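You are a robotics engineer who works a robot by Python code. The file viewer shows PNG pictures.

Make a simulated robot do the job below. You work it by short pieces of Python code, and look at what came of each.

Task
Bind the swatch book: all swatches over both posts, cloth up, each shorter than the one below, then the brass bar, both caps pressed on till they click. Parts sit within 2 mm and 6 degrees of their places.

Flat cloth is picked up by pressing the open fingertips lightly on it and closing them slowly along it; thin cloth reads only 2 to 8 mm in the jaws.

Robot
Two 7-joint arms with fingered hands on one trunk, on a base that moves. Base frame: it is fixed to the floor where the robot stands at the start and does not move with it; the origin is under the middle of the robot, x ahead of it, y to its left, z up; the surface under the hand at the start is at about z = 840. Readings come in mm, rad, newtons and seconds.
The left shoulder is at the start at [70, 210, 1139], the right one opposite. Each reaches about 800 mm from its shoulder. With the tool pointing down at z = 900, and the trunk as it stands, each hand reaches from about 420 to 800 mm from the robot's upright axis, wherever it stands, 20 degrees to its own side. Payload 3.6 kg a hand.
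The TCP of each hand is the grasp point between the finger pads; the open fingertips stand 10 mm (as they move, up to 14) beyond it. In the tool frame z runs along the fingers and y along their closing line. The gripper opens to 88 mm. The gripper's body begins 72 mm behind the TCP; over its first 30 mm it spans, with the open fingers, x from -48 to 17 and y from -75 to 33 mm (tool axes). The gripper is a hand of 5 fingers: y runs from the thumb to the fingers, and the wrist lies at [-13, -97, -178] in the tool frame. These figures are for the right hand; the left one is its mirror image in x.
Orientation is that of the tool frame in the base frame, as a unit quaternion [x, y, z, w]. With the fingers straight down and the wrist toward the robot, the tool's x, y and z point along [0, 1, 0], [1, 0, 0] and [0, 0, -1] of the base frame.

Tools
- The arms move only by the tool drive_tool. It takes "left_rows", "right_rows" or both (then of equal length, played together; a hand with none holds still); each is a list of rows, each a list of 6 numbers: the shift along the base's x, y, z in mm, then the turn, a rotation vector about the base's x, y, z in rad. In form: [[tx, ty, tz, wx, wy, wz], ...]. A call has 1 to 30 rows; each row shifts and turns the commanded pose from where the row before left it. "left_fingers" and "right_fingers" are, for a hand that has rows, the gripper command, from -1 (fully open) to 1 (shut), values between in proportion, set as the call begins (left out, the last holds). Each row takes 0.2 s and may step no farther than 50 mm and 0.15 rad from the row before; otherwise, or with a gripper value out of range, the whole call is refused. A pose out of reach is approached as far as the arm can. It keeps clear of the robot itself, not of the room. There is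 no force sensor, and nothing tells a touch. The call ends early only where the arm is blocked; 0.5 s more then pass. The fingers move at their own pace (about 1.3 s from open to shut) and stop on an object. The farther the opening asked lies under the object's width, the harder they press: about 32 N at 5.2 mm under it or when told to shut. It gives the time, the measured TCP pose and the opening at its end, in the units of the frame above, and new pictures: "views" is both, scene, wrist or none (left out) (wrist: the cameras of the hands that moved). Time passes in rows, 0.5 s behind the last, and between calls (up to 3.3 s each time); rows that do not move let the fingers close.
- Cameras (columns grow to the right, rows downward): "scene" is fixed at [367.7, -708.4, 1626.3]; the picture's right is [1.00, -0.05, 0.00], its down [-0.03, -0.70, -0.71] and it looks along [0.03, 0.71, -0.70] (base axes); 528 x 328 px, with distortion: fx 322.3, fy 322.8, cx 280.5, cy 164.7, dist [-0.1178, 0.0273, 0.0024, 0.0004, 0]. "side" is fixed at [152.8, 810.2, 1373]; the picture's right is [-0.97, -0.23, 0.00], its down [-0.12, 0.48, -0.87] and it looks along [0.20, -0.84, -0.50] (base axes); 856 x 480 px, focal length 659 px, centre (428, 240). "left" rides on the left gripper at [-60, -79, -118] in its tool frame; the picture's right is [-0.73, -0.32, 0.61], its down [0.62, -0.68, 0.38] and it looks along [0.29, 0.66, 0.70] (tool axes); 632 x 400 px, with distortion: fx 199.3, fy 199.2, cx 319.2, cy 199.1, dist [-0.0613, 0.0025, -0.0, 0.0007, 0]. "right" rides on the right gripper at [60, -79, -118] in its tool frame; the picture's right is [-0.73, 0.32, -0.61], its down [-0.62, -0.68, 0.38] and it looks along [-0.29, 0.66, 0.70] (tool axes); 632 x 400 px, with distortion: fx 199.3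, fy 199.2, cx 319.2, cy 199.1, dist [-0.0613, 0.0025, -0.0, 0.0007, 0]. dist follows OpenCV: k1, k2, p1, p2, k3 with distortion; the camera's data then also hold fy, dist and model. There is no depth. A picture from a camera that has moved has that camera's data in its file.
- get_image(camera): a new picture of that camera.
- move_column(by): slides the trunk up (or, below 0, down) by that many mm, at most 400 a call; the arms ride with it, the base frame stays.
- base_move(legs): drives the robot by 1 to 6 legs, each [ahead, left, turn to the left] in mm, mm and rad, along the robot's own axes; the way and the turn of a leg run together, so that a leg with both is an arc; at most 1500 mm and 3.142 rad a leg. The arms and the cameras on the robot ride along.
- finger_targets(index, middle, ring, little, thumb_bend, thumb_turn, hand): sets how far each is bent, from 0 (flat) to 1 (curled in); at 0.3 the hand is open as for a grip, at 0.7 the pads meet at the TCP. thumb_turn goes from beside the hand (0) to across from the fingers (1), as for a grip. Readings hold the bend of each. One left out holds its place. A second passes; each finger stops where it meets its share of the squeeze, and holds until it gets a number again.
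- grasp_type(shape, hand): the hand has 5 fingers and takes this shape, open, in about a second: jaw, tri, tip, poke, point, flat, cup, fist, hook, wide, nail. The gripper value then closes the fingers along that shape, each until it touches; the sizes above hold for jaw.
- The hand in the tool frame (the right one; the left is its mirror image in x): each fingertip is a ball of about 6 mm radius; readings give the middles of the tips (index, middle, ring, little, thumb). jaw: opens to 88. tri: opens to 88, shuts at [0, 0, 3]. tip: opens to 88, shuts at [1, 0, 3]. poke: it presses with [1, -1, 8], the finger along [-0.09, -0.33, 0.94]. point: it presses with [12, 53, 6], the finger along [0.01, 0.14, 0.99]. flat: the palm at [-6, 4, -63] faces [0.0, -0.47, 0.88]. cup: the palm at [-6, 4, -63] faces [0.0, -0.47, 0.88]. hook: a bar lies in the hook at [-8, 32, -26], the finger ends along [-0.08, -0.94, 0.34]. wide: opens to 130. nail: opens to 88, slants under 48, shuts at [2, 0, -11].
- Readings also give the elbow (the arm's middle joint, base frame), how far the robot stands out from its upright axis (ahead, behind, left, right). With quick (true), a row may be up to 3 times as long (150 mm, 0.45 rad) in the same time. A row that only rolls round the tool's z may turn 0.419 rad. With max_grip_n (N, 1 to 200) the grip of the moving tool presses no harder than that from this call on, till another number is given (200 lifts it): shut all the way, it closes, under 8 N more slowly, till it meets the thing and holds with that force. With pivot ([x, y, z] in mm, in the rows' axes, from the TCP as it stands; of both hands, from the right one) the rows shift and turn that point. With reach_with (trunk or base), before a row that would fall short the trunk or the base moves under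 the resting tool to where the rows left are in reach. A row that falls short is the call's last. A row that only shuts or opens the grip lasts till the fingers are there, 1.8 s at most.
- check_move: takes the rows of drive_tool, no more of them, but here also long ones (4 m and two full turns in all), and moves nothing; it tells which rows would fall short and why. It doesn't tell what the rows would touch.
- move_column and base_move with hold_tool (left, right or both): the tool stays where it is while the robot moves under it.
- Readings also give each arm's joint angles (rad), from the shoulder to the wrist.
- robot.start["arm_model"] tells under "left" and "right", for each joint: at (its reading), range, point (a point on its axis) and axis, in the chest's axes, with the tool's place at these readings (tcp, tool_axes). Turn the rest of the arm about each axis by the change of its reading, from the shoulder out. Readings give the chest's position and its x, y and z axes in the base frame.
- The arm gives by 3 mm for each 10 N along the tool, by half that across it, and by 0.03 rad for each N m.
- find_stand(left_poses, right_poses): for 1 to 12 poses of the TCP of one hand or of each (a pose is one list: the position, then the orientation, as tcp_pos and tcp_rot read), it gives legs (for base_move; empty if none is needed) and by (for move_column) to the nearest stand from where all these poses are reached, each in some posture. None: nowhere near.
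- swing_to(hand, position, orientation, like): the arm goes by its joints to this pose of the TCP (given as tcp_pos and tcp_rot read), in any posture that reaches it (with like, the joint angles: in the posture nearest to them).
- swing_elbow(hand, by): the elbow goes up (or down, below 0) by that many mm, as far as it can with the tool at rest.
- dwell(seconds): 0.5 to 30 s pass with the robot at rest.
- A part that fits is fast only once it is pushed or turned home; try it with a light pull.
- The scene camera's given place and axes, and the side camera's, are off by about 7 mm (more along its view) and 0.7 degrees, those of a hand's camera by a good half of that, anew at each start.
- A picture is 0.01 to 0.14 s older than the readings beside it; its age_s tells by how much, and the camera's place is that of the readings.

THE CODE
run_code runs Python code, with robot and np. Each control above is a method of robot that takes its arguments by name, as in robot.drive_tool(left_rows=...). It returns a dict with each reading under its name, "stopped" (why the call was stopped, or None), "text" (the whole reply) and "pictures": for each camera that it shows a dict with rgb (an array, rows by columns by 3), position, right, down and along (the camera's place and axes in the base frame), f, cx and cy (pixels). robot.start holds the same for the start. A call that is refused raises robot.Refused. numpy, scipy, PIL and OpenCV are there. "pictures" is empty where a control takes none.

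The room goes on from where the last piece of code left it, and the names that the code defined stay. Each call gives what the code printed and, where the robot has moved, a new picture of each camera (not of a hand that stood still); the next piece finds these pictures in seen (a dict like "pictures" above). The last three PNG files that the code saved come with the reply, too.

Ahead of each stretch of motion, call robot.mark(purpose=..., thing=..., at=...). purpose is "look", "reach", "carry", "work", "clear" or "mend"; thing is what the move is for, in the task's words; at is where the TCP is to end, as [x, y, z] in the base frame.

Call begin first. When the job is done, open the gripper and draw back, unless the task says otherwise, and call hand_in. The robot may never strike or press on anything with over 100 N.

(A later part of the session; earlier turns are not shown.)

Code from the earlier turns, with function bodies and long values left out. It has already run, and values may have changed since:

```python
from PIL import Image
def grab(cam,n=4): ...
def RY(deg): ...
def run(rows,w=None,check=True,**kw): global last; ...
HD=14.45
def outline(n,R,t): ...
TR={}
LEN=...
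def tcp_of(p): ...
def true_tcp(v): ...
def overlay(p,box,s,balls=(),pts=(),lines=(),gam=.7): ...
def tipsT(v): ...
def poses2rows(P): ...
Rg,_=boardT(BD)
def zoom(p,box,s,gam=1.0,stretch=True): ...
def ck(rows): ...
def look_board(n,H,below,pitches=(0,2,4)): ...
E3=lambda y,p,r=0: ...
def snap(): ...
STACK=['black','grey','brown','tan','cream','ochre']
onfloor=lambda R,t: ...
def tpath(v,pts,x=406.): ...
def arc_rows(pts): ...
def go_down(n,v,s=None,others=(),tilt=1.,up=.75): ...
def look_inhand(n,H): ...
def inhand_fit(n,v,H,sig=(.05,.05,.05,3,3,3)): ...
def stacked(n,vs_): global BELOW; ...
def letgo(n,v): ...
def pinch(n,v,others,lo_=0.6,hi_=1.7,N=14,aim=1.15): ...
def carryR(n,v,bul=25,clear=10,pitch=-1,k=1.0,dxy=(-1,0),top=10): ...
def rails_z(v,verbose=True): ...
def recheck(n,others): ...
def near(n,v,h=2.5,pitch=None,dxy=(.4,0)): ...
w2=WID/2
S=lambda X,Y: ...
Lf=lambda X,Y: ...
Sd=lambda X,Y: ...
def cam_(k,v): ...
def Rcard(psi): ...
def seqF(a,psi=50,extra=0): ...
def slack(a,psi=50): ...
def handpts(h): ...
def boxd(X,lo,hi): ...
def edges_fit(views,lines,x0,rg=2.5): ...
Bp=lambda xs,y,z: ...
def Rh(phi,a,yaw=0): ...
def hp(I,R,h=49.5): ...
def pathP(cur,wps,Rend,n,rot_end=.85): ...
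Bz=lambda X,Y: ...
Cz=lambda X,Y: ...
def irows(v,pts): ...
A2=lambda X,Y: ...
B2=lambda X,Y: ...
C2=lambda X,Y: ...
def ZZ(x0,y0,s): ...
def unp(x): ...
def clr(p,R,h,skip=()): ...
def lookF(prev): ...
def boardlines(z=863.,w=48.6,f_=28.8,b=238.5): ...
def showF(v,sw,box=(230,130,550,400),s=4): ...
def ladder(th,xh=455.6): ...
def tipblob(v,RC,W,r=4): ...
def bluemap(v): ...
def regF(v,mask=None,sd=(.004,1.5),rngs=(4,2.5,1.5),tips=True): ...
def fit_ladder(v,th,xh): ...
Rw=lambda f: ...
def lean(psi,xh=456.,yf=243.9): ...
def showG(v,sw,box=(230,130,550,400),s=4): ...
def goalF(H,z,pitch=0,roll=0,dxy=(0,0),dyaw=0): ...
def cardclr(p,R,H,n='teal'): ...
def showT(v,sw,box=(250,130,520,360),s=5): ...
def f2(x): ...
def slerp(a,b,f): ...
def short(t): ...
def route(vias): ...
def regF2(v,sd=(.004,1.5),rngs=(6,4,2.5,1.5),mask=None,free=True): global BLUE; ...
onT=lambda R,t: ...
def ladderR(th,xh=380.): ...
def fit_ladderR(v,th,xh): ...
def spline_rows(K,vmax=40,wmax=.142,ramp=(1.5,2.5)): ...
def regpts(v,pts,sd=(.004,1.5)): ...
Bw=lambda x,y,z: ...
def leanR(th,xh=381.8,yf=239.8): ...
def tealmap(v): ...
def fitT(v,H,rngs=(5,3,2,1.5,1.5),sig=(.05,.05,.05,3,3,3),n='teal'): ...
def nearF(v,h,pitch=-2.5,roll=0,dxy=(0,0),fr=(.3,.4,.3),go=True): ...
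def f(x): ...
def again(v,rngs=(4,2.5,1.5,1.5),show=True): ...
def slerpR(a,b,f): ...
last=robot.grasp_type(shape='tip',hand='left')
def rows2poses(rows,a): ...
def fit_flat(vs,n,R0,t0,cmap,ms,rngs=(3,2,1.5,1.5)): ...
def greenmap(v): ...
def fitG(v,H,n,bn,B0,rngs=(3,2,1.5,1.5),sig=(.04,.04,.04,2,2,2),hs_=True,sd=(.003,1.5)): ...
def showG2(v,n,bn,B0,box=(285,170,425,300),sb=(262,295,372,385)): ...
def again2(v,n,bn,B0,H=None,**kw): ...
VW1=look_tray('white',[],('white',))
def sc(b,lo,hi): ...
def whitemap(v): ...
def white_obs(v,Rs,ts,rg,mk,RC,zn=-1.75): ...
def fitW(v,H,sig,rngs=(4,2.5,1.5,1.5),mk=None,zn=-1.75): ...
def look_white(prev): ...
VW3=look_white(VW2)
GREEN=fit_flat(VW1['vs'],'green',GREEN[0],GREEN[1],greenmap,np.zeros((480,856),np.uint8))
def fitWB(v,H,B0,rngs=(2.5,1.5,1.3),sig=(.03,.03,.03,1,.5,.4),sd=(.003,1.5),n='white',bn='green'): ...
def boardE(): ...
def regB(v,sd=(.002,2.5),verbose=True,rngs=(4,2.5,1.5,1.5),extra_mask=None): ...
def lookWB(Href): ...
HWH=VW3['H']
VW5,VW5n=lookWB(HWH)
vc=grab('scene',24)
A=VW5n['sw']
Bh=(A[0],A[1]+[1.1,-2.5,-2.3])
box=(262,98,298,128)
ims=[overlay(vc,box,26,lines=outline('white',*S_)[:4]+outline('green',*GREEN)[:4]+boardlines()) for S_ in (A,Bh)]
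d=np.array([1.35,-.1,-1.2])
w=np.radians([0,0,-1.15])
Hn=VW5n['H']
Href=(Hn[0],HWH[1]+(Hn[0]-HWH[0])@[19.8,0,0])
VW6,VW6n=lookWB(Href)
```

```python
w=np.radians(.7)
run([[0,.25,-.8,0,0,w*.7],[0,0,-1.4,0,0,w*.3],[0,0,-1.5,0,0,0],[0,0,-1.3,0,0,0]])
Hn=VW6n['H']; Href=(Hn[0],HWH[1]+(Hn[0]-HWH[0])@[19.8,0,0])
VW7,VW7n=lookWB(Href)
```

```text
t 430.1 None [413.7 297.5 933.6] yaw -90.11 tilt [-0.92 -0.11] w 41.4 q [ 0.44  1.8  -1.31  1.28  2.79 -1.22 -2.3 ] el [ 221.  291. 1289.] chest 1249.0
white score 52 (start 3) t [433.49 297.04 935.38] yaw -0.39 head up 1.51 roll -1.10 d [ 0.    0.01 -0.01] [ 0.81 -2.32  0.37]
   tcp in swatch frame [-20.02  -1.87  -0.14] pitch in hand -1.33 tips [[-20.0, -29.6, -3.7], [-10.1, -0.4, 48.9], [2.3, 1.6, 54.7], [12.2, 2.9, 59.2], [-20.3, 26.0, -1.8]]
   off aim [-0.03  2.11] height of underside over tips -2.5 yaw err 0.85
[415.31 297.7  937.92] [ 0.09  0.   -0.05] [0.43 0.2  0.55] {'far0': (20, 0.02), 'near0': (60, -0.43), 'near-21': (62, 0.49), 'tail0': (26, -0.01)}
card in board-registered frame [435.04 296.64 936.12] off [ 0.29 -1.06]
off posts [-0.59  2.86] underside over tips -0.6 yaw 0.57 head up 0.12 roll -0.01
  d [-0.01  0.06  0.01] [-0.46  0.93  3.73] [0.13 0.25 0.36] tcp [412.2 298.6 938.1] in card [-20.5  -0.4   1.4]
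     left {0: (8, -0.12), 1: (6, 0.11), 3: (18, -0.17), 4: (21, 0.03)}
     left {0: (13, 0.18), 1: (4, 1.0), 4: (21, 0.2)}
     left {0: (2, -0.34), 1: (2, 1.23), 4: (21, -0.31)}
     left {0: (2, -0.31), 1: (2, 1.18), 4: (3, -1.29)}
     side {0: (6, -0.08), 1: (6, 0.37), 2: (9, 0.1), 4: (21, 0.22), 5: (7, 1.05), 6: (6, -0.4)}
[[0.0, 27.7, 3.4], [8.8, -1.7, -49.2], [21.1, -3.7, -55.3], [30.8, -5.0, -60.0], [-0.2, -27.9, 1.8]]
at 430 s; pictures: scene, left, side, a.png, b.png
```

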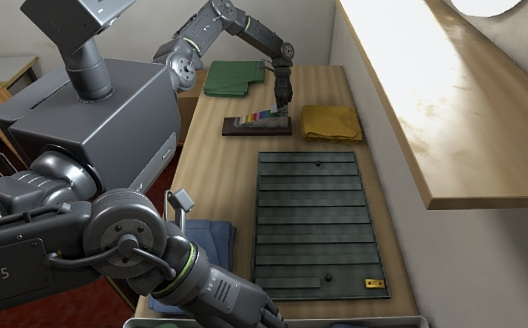

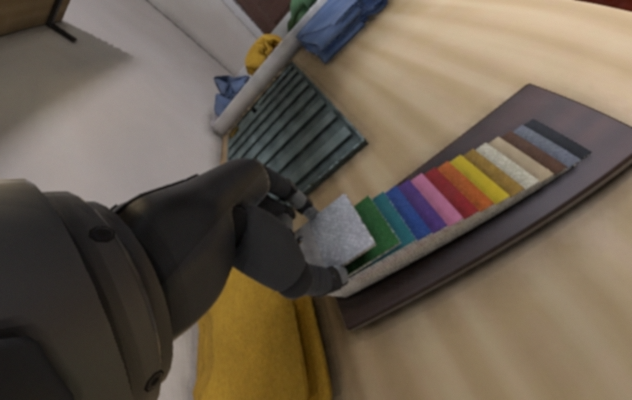

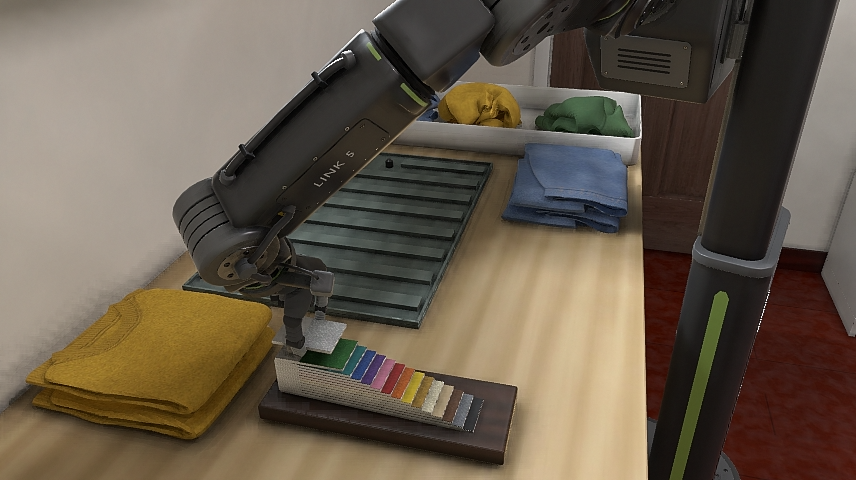

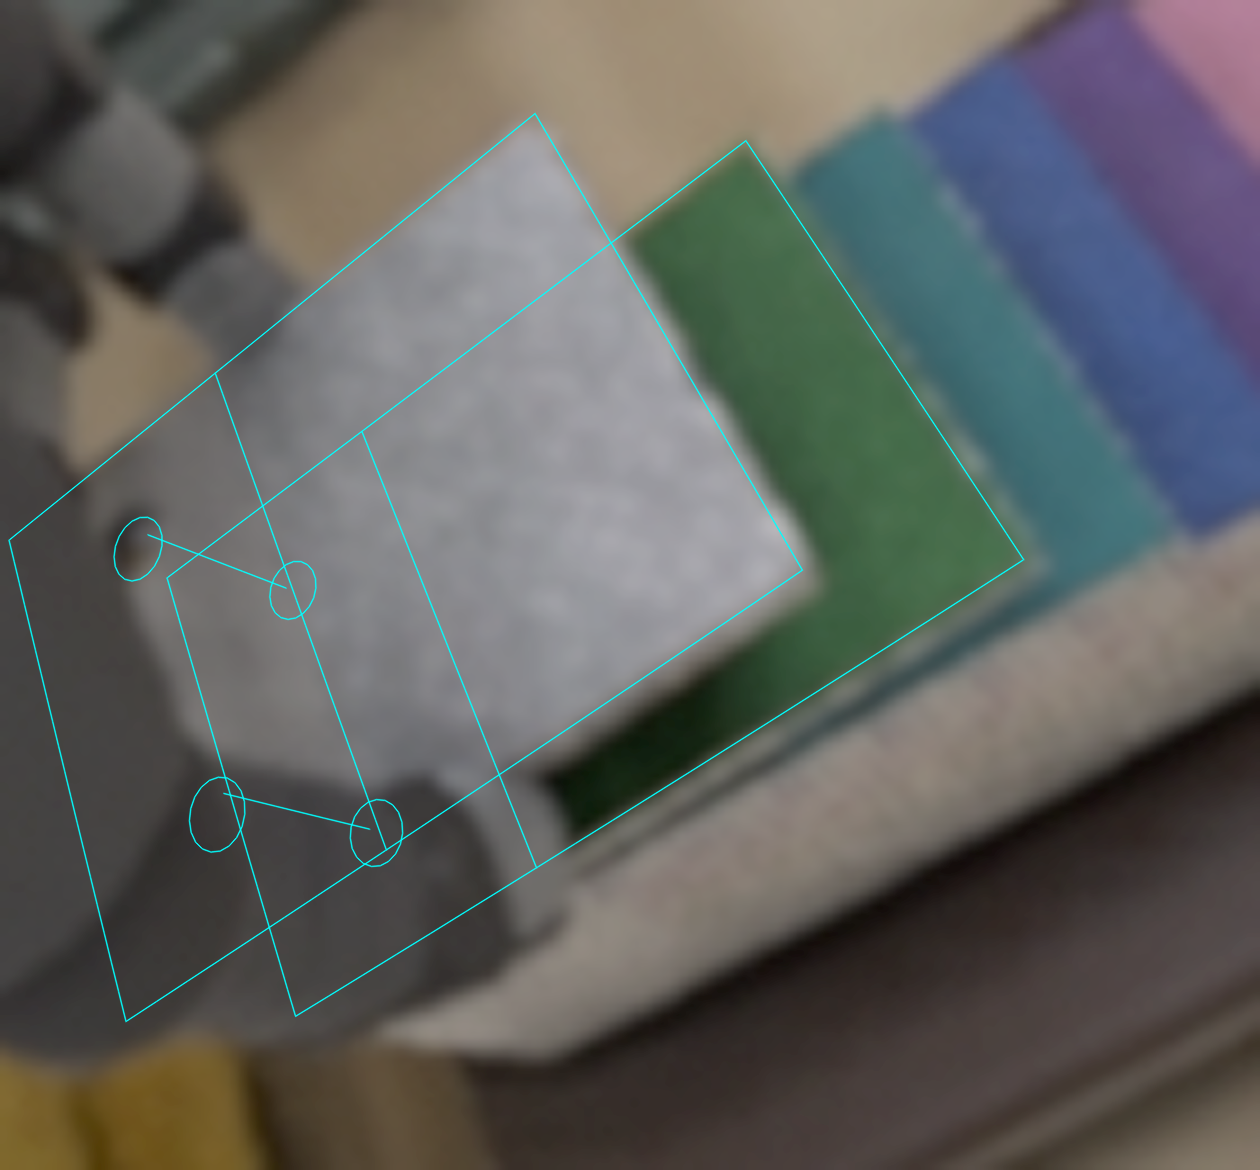

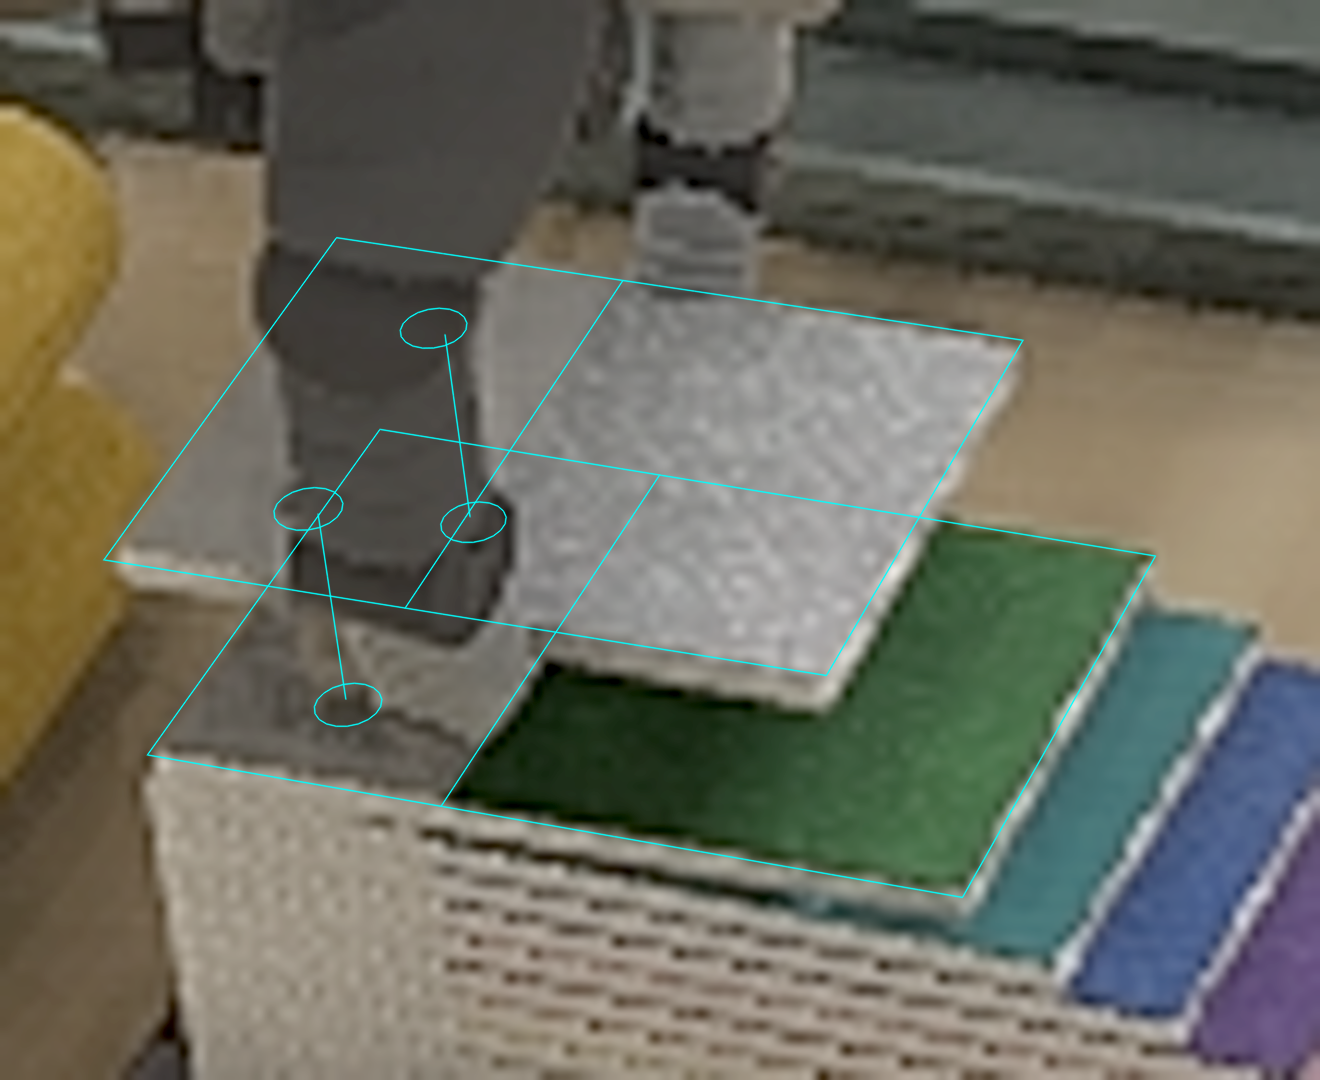

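```python
run([[.1,-.8,0,0,0,0],[.1,-.55,0,0,0,0],[0,0,-1.2,0,0,0],[0,0,-1.3,0,0,0]])
Hn=VW7n['H']; Href=(Hn[0],HWH[1]+(Hn[0]-HWH[0])@[19.8,0,0])
VW8,VW8n=lookWB(Href)
```

```text
t 431.4 None [414.3 296.2 931.9] yaw -90.11 tilt [-0.92  0.  ] w 41.2 q [ 0.44  1.79 -1.31  1.28  2.79 -1.22 -2.3 ] el [ 221.  287. 1289.] chest 1249.0
white score 54 (start 3) t [434.   295.36 931.74] yaw -1.06 head up 1.11 roll -2.18 d [-0.04 -0.03  0.04] [-0.61 -2.82  1.33]
   tcp in swatch frame [-19.4   -1.45   0.34] pitch in hand -0.95 tips [[-20.0, -27.6, -2.3], [-9.8, -0.8, 49.4], [2.6, 1.3, 55.4], [12.3, 2.6, 59.9], [-19.8, 27.0, -1.8]]
   off aim [0.47 0.41] height of underside over tips -6.2 yaw err 0.17
[416.26 296.34 934.39] [ 0.06  0.02 -0.04] [0.42 0.19 0.52] {'far0': (20, 0.09), 'near0': (59, -0.34), 'near-21': (61, 0.47), 'tail0': (25, -0.04), 'head0': (2, -1.45)}
card in board-registered frame [436.04 295.84 933.56] off [ 1.29 -1.86]
off posts [-0.42  0.96] underside over tips -4.1 yaw -0.75 head up -1.28 roll 0.17
  d [-0.05  0.03  0.05] [-1.91  0.27  4.69] [0.13 0.24 0.35] tcp [413.3 297.4 935.1] in card [-19.7  -0.1   1.5]
     left {0: (8, -0.14), 1: (7, -0.01), 3: (18, -0.21), 4: (19, 0.27)}
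     left {0: (13, 0.27), 1: (3, 0.92), 4: (21, 0.26)}
     left {0: (2, -0.53), 1: (2, 1.22), 4: (21, -0.36)}
     left {0: (2, -0.44), 1: (2, 1.4), 4: (1, -1.46)}
     side {0: (6, -0.07), 1: (7, 0.38), 2: (8, 0.06), 4: (21, 0.17), 5: (6, 0.96), 6: (7, -0.38)}
[[-1.0, 26.2, 2.0], [8.8, -1.7, -49.2], [21.1, -3.7, -55.3], [30.8, -5.0, -60.0], [0.1, -28.4, 2.8]]
at 431 s; pictures: scene, side, a.png, b.png
```

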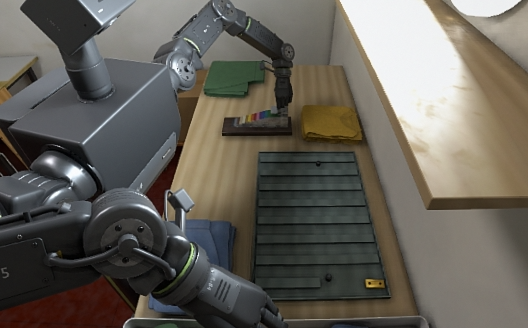

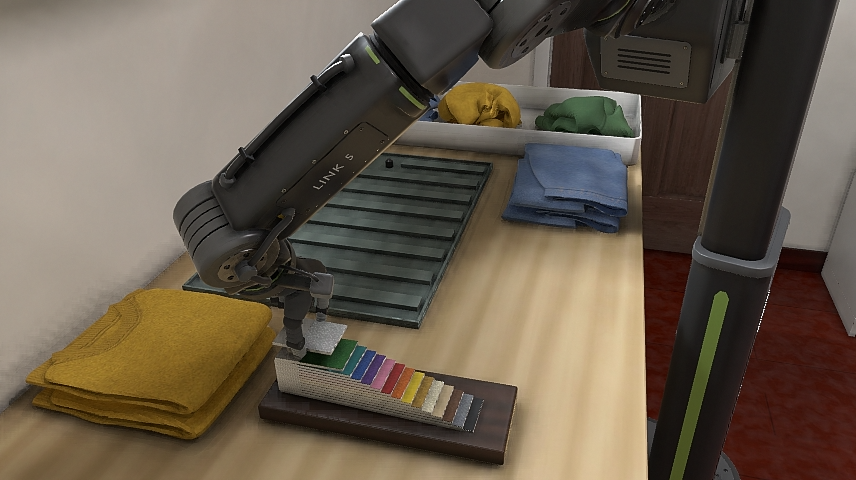

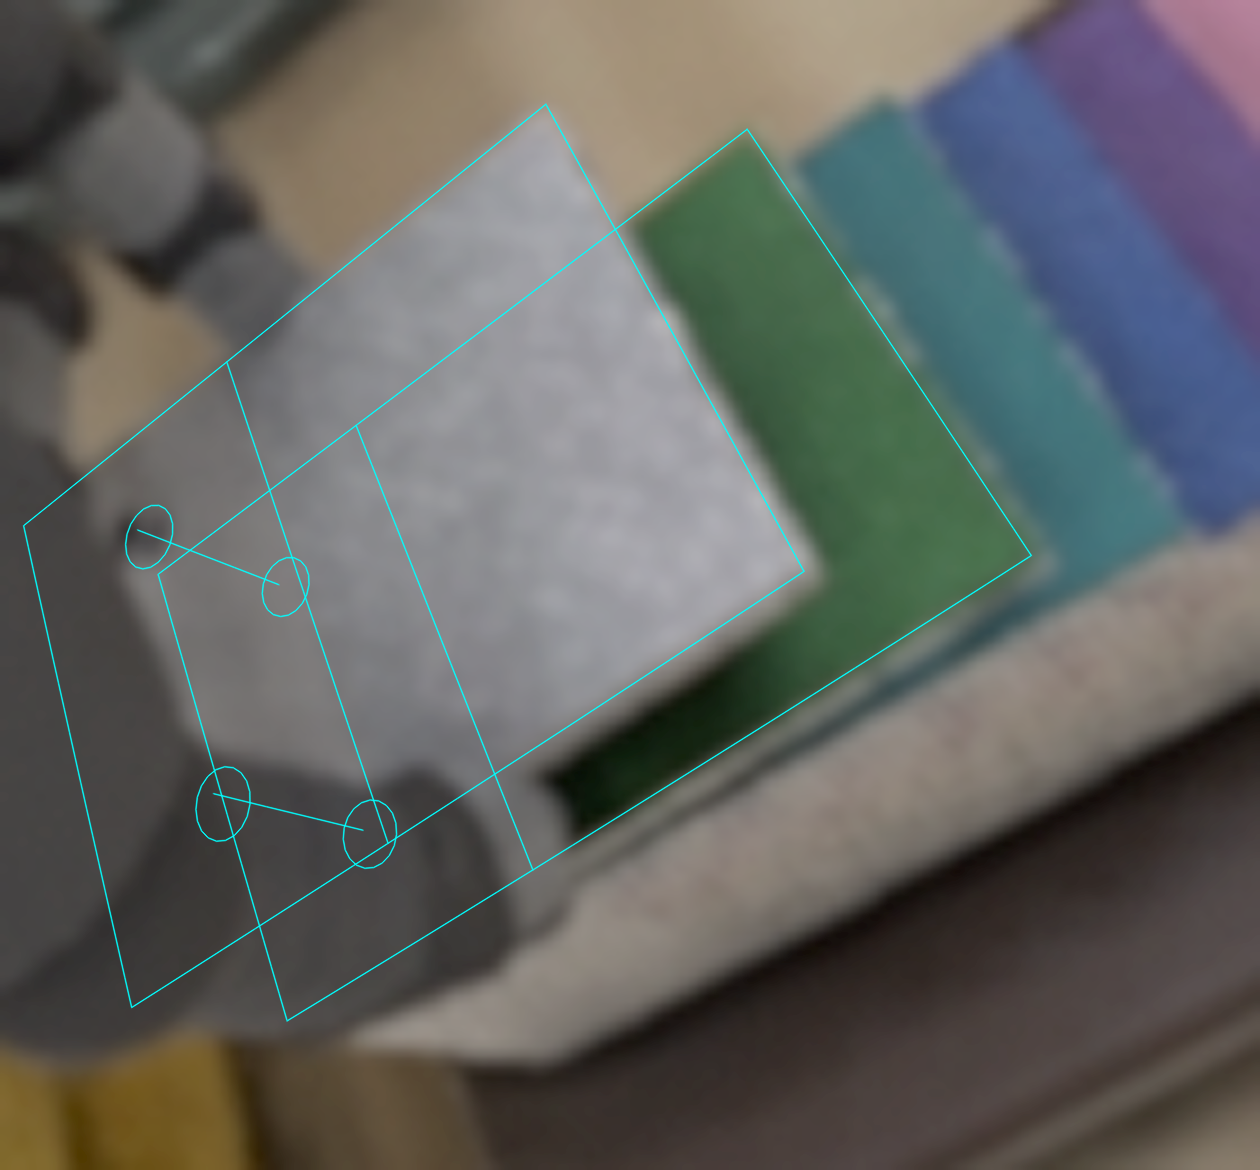

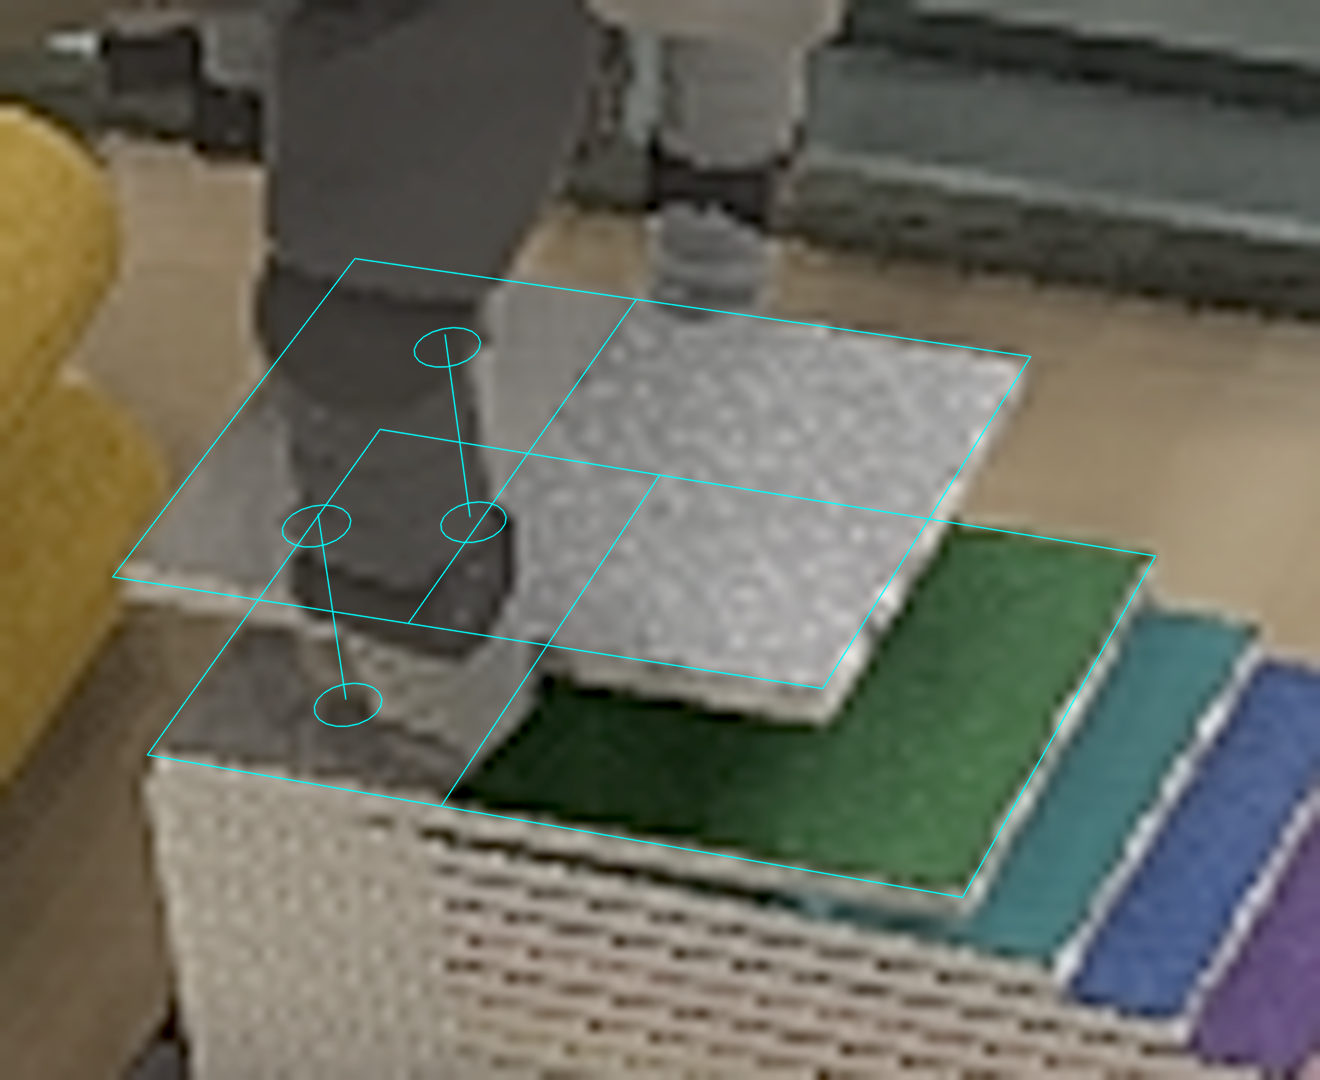

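```python
run([[0,.3,-2,0,0,0],[0,.1,-3,0,0,0],[0,0,-2.5,0,0,0],[0,0,-1.5,0,0,0]])
robot.mark(purpose='clear',thing='white swatch',at=[413.,297.,924.])
run([[0,0,0,0,0,0]],w=53,check=False)
v=snap(); v['d']=VW8['d'].copy(); VW9=v
WHITE=(E3(-1.5,0,0),np.array([433.1,296.4,916.3])); ln=outline('white',*WHITE)+outline('green',*GREEN)[:4]
Image.fromarray(overlay(v['vs'],(262,295,372,385),12,lines=ln)).save('b.png'); Image.fromarray(overlay(v,(285,170,425,300),9,lines=ln)).save('a.png')
```

```text
t 432.7 None [414.4 295.7 923.5] yaw -90.11 tilt [-0.92  0.  ] w 39.3 q [ 0.44  1.77 -1.32  1.26  2.79 -1.21 -2.31] el [ 219.  288. 1282.] chest 1249.0
t 434.1 None [414.6 295.7 923.6] yaw -90.11 tilt [-0.92  0.  ] w 56.4 q [ 0.44  1.77 -1.32  1.26  2.79 -1.21 -2.31] el [ 219.  288. 1282.] chest 1249.0
at 434 s; pictures: scene, left, side, b.png, a.png
```

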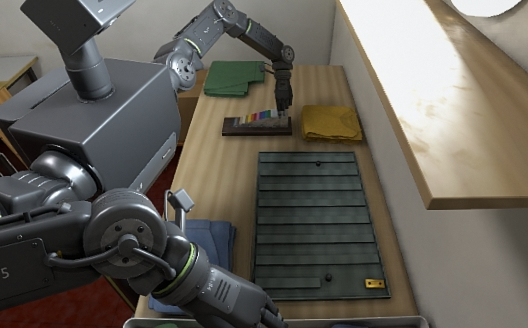

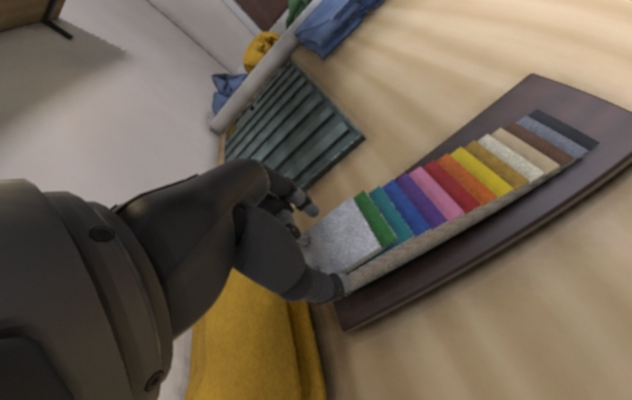

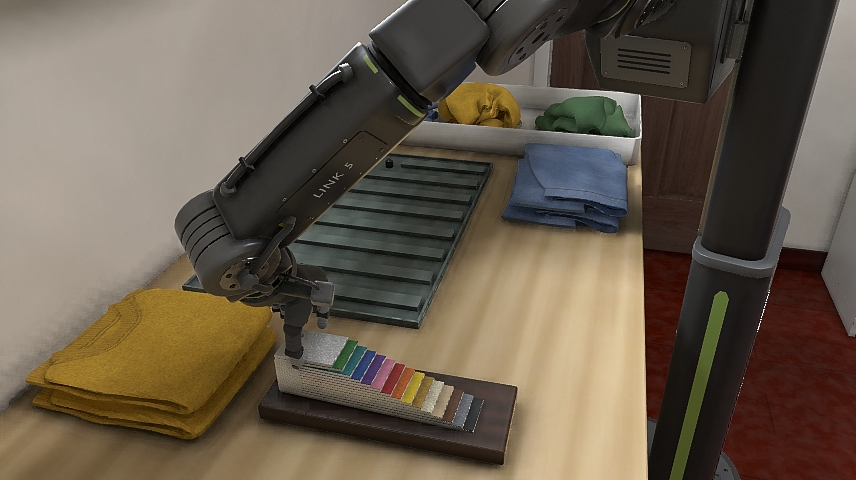

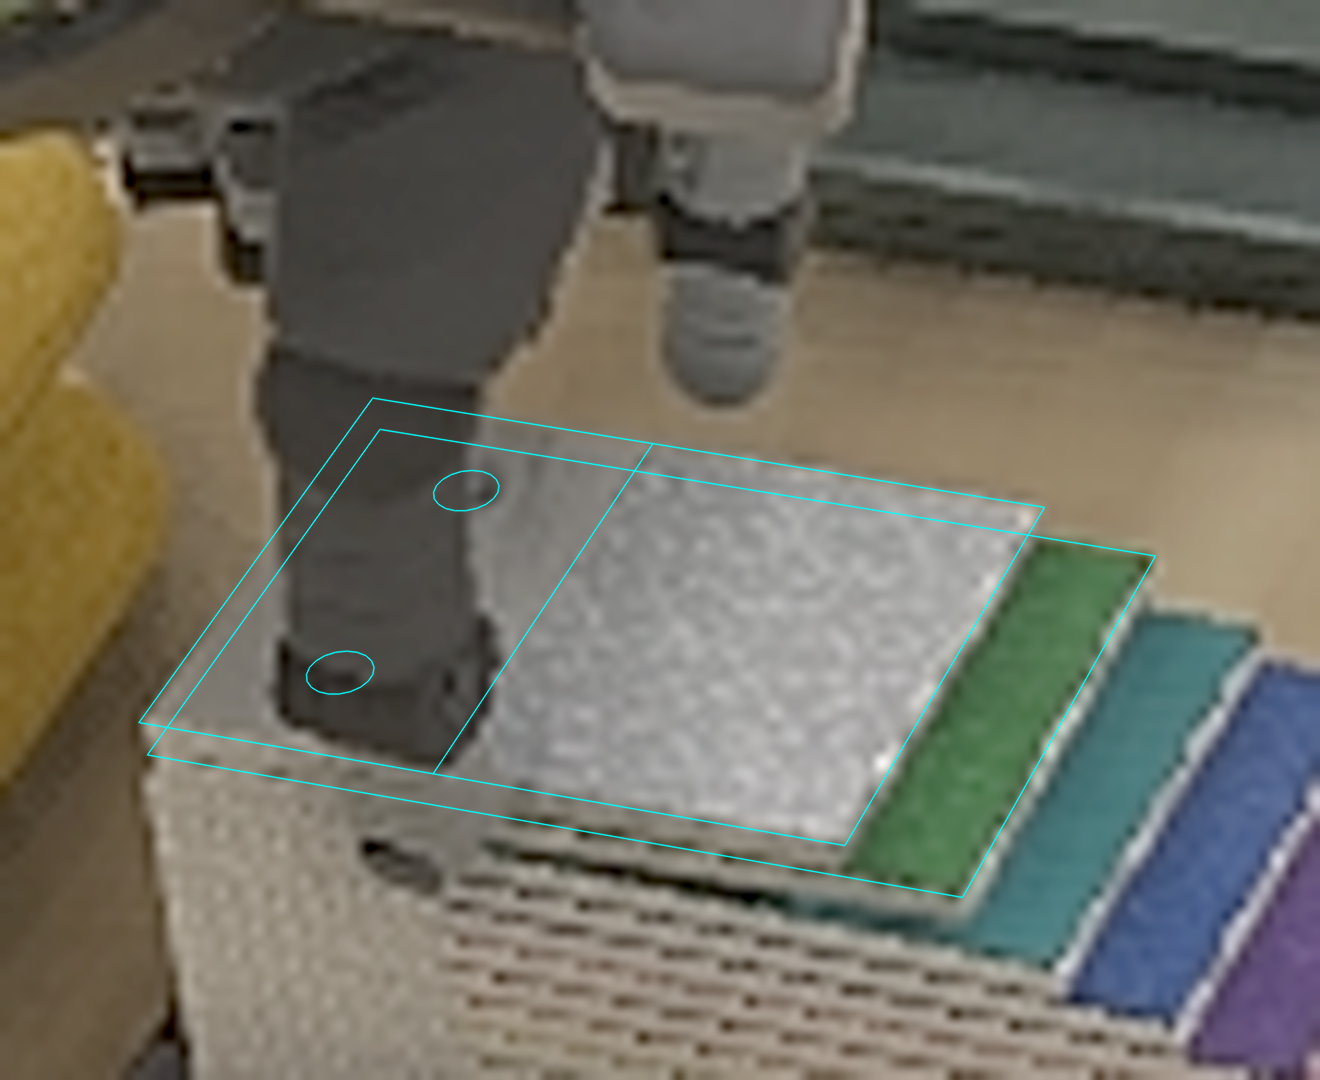

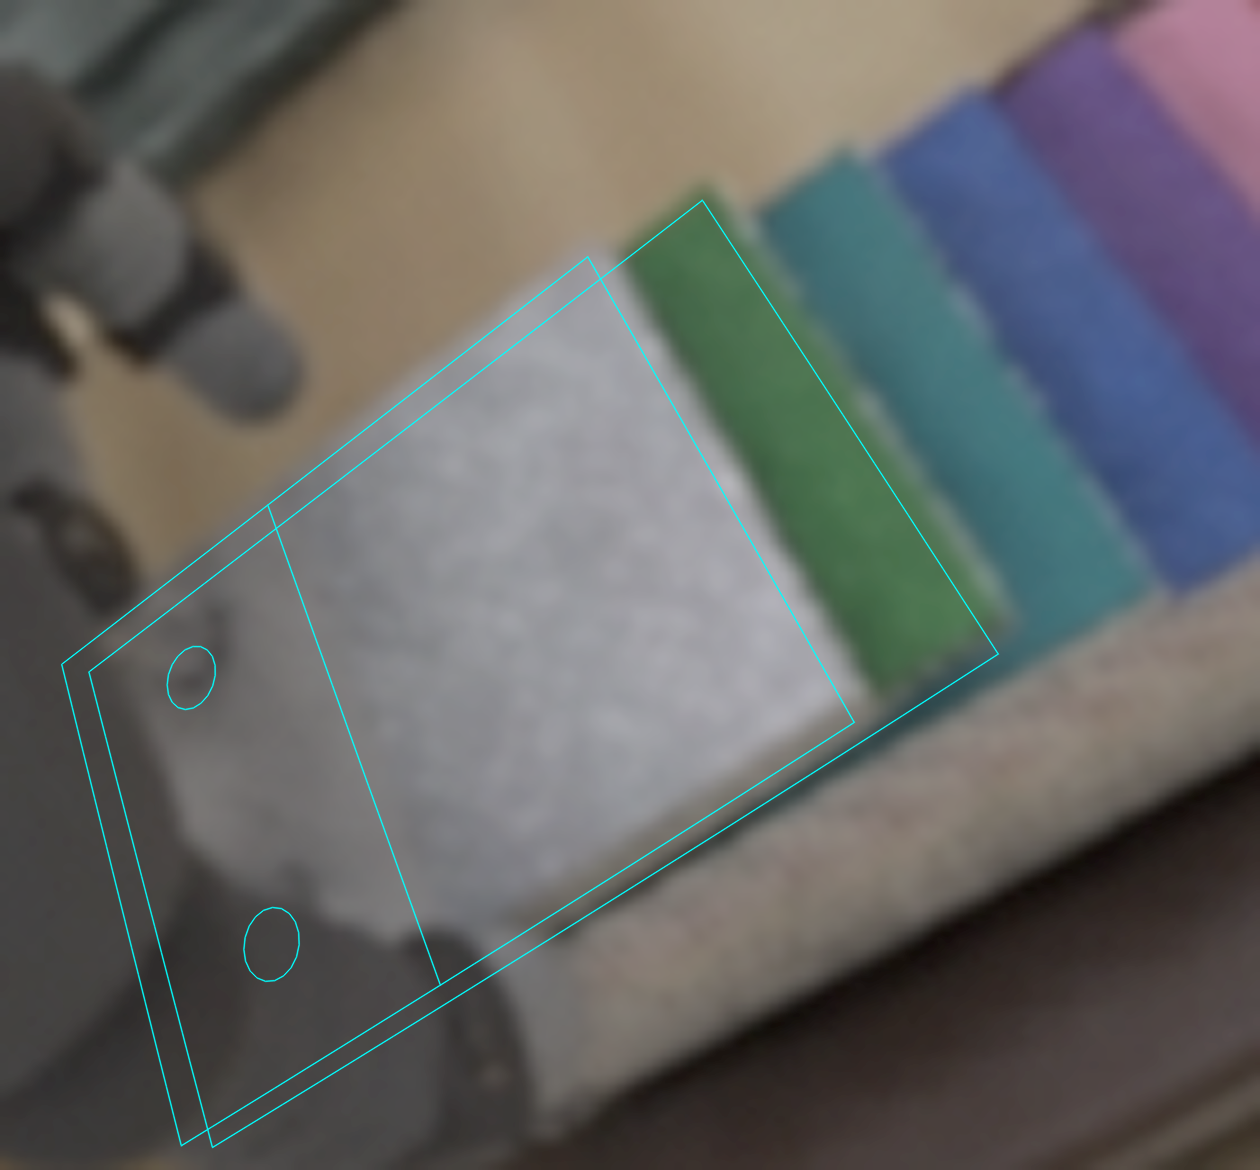

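```python
TR['white']=(WHITE[0],np.array([433.2,295.4,915.8])); STACK.append('white'); BELOW='white'
def cardN(i,yaw,dx=0,dy=0): return E3(yaw,0,0),np.array([433.1+dx,296.3+dy,863+3.55*(i+1)])
def tailN(yaws):
    ln=[]
    for i,k in enumerate(STACK):
        R,t=cardN(i,yaws[i] if np.ndim(yaws) else yaws); x=HD-LEN[k]; P=np.array([[x+9,-w2,0],[x,-w2,0],[x,w2,0],[x+9,w2,0]])@R.T+t
        ln+=[np.linspace(a,b,6) for a,b in zip(P[:-1],P[1:])]
    return ln
vs=VW9['vs']
Image.fromarray(np.vstack([overlay(vs,(300,325,525,470),7,lines=tailN(y_)+boardlines()) for y_ in (-3.9,)])).save('a.png')
v=dict(VW9); v['L']=-60; d,_=regB(v); v['d']=d+[0,0,0,-.7,-.5,-.5]
Image.fromarray(overlay(v,(300,65,632,345),5,lines=tailN(-3.9)+boardlines())).save('b.png')
```

```text
[416.11 296.78 926.08] [0.06 0.05 0.03] [0.4  0.19 0.47] {'far0': (20, 0.2), 'near0': (56, -0.41), 'near-21': (60, 0.62), 'tail0': (24, -0.07), 'head0': (4, -1.17)}
at 434 s; pictures: a.png, b.png
```

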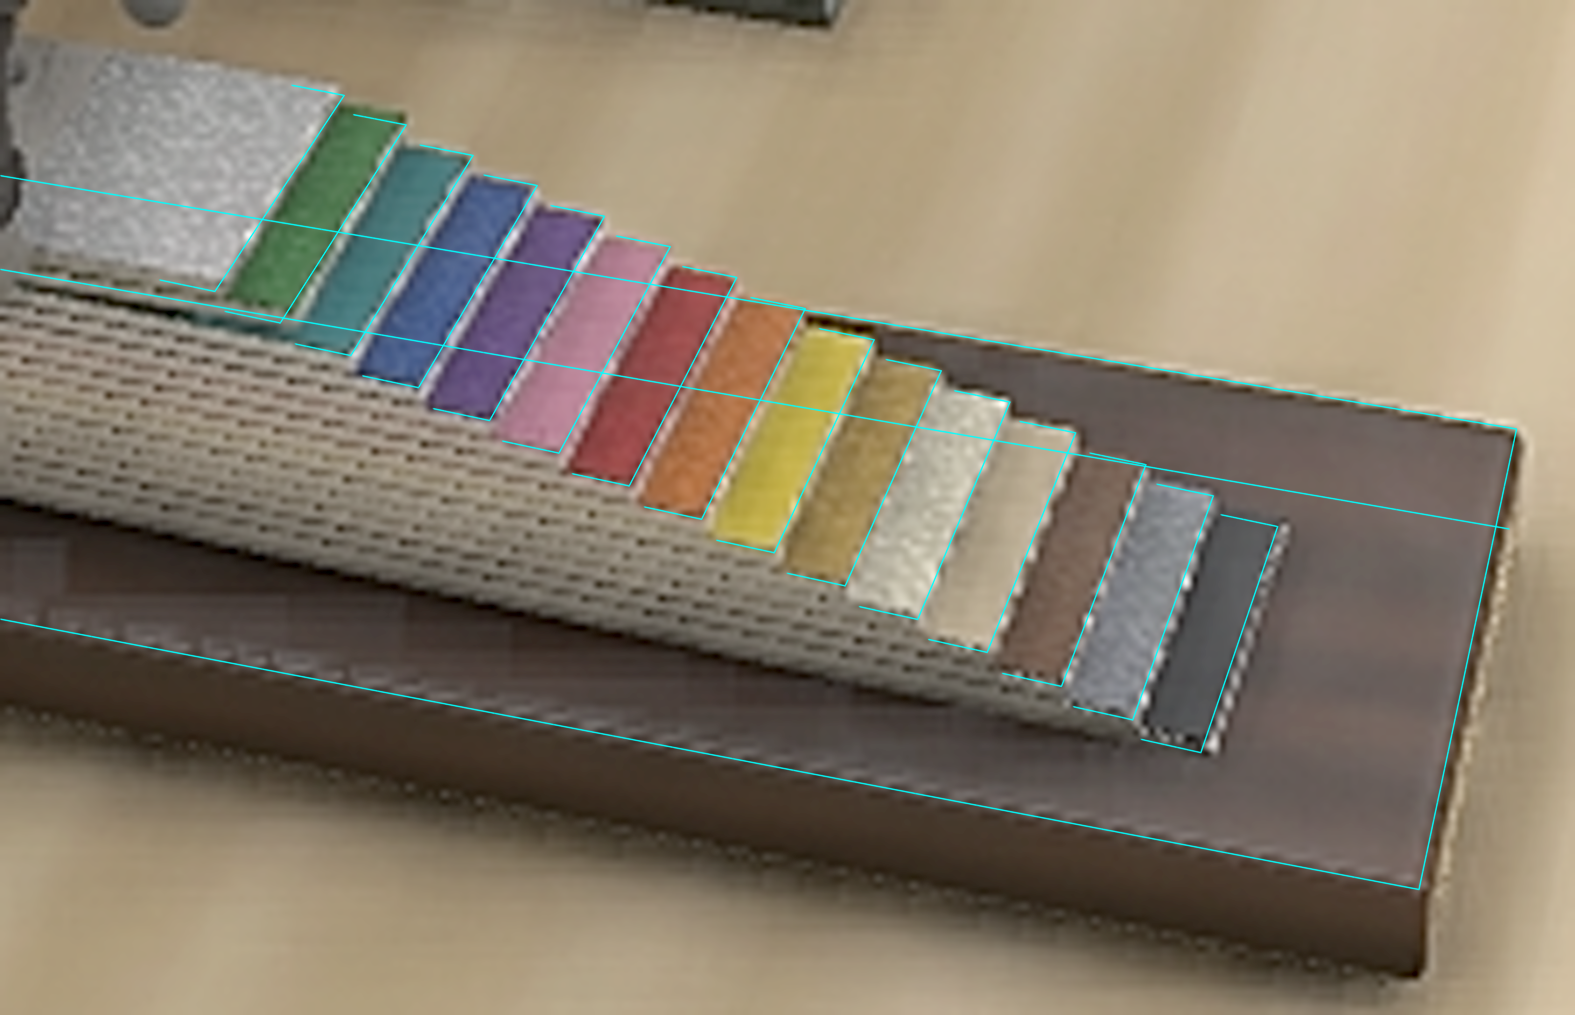

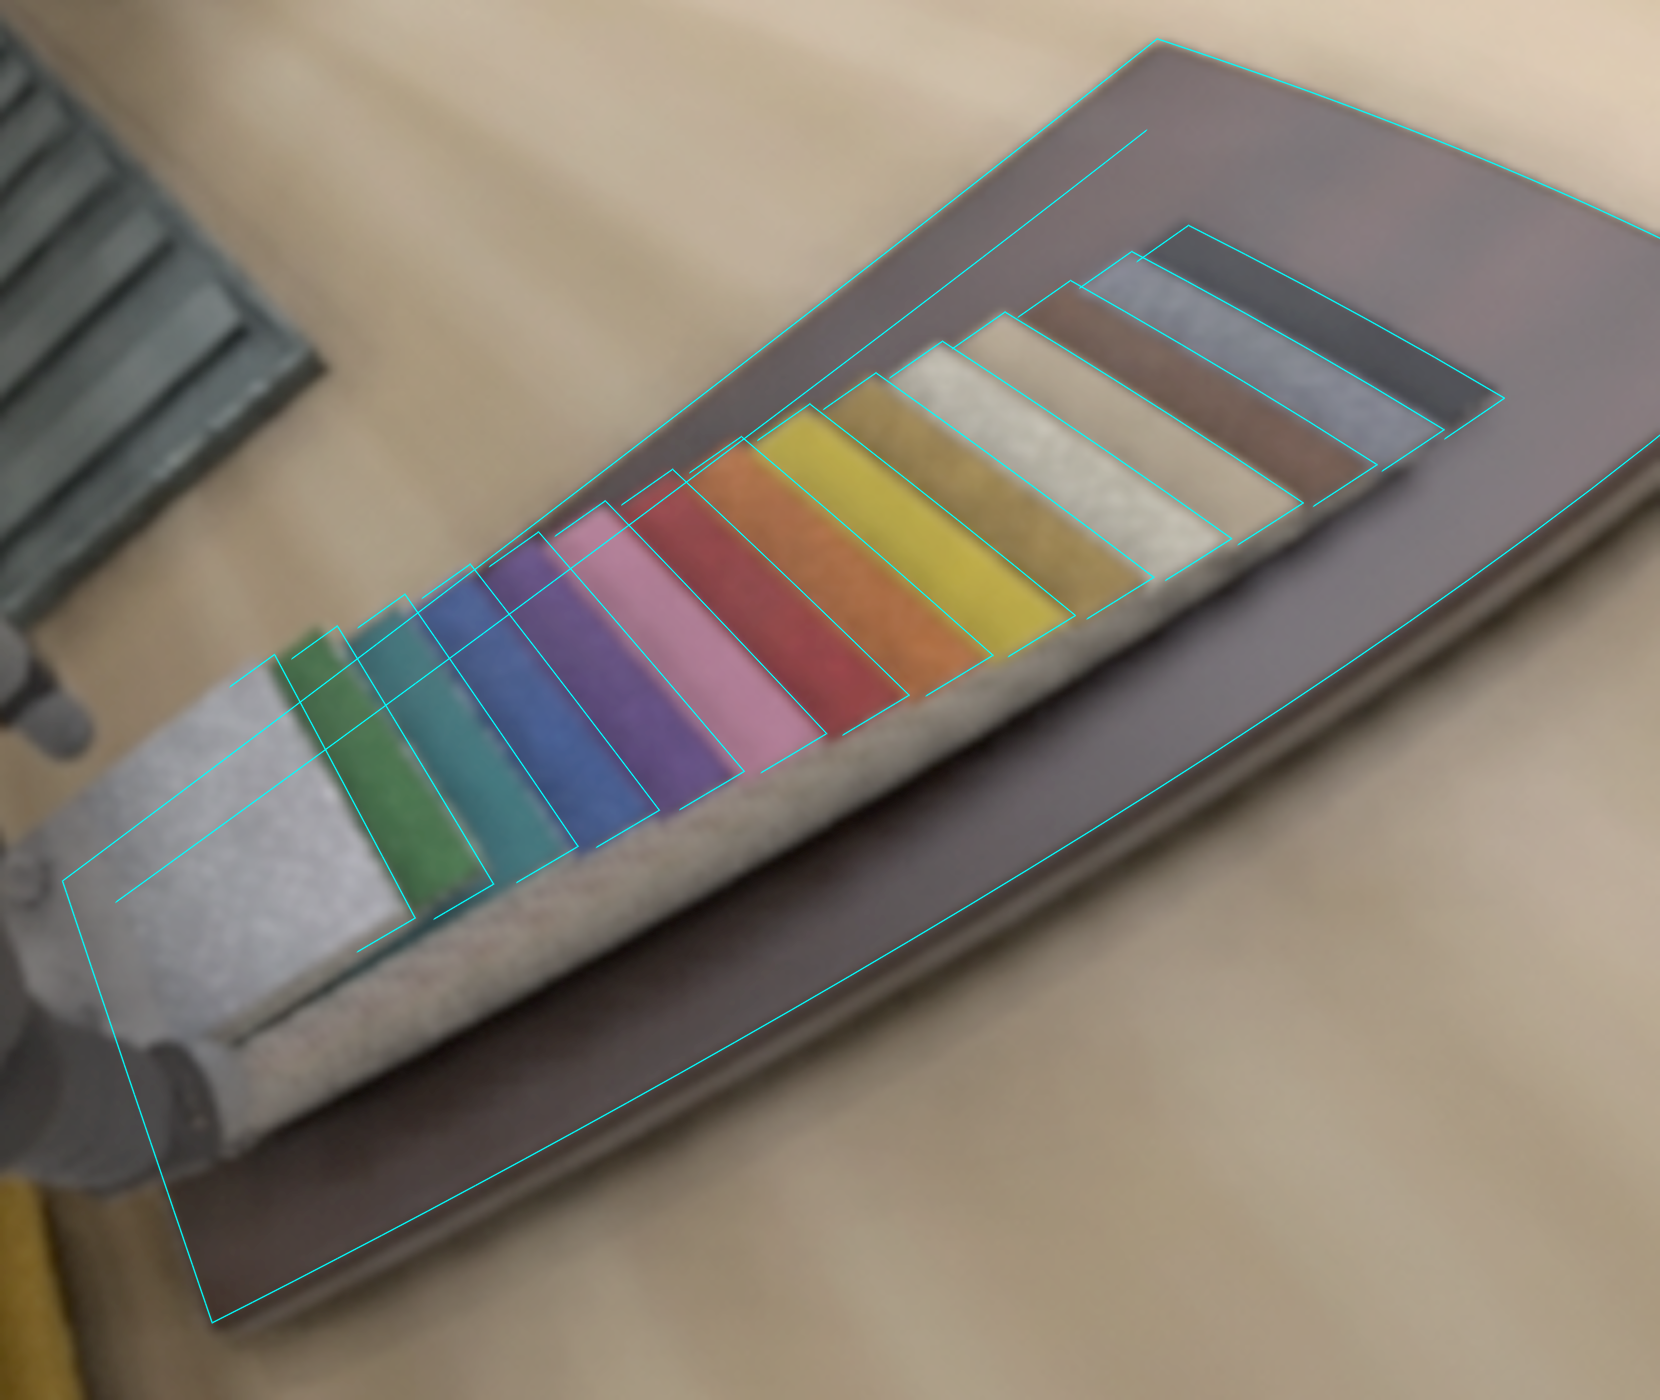

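```python
cur=(np.array([414.6,296.2,924.4]),true_tcp(VW9)[1]); R1=RY(-91.5)
def clrS(p,R,h,yaw=-3.8):
    res={}; Rs=E3(yaw,0,0)
    for k,P in handpts(h).items():
        X=P[:,:3]@R.T+p; Q=(X-[433.1,296.3,0])@Rs
        res[k]=round(float((np.min([boxd(Q,(HD-LEN[m],-24.2,800),(HD,24.2,863+3.55*(i+1))) for i,m in enumerate(STACK)],0)-P[:,3]).min()),1)
    return res
K=[cur,(np.array([385,299.4,926.]),cur[1]),(np.array([315,304,905.]),R1),(np.array([272,307,882.]),R1),(np.array([268.5,307.2,875.]),R1)]
P=spline_rows(K,vmax=26,ramp=(2,3)); rows=poses2rows(P); print(len(rows),short(ck(rows+[[0,-15,0,0,0,0],[0,0,40,0,0,0]])))
for p,R in P: print(p.round(),clrS(p,R,37))
```

```text
8 OK
[415. 296. 924.] {'thumb': 6.2, 'index': 9.2, 'curl': 26.4, 'cam': 108.4, 'body': 60.9}
[402. 298. 926.] {'thumb': 7.3, 'index': 9.2, 'curl': 27.6, 'cam': 112.9, 'body': 62.2}
[378. 300. 926.] {'thumb': 8.8, 'index': 8.5, 'curl': 27.6, 'cam': 120.5, 'body': 62.2}
[354. 302. 920.] {'thumb': 10.6, 'index': 9.6, 'curl': 25.8, 'cam': 122.9, 'body': 57.7}
[331. 303. 911.] {'thumb': 10.0, 'index': 9.3, 'curl': 24.5, 'cam': 122.0, 'body': 54.9}
[308. 304. 902.] {'thumb': 8.9, 'index': 9.0, 'curl': 22.8, 'cam': 120.3, 'body': 53.3}
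[285. 306. 892.] {'thumb': 7.7, 'index': 7.7, 'curl': 20.4, 'cam': 118.1, 'body': 50.8}
[272. 307. 882.] {'thumb': 6.8, 'index': 6.8, 'curl': 14.9, 'cam': 112.8, 'body': 45.3}
[269. 307. 875.] {'thumb': 6.7, 'index': 6.8, 'curl': 9.0, 'cam': 107.5, 'body': 39.5}
at 434 s; pictures: scene, side
```

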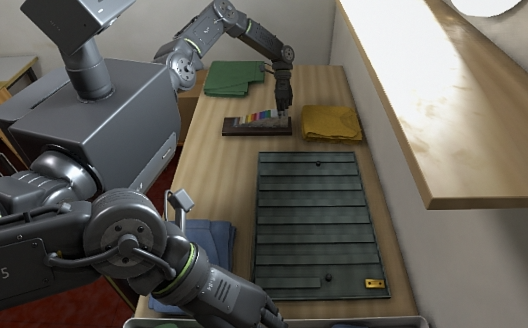

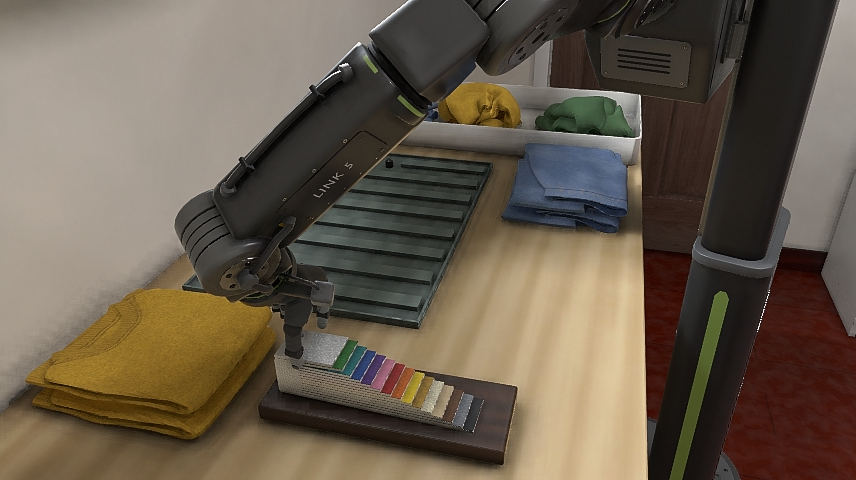

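```python
K=[cur,(np.array([385,299.4,926.]),cur[1]),(np.array([312,304.2,905.]),R1),(np.array([267,307.2,882.]),R1),(np.array([263.5,307.5,875.3]),R1)]
P=spline_rows(K,vmax=26,ramp=(2,3)); rows=poses2rows(P)
robot.mark(purpose='mend',thing='swatch stack (square it)',at=[263.5,307.5,875.3])
run(rows,w=60); print(last['left_fingertips'])
v=snap(); v['d']=np.r_[0,0,0,np.array(last['left_tcp_pos'])+[0,0,.7]-tcp_of(v)[0]]; v['L']=0; d,_=regB(v); v['d']=d; VQ1=v
def showQ(v,yaws):
    T=tipsT(v)[[0,4]]; print('tips in board frame',((T-[433.1,296.3,863])@Rg).round(1).tolist())
    Image.fromarray(overlay(v['vs'],(380,335,525,470),10,[(X,6) for X in T],lines=tailN(yaws)+boardlines()[:4])).save('a.png')
    Image.fromarray(overlay(v,(230,110,480,340),6,[(X,6) for X in T],lines=tailN(yaws)[:18]+boardlines()[:4])).save('b.png')
showQ(v,-3.8)
```

```text
t 436.3 None [264.3 307.5 875.4] yaw -91.15 tilt [-0.23 -0.34] w 58.6 q [ 1.16  2.02 -2.16  1.51  2.61 -1.08 -2.49] el [ 122.  300. 1279.] chest 1248.0
[[0.5, 35.9, 3.1], [8.0, -2.7, -39.5], [21.0, -5.2, -46.8], [31.5, -7.0, -51.4], [-0.1, -35.8, 2.3]]
[264.61 306.45 875.78] [ 0.09 -0.08 -0.28] [0.1  0.23 0.42] {'far0': (15, -0.04), 'near0': (43, -0.55), 'near-21': (27, 0.83), 'tail0': (30, -0.01)}
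tips in board frame [[-168.4, -29.4, 9.7], [-168.5, 42.3, 10.5]]
at 436 s; pictures: scene, left, side, a.png, b.png
```

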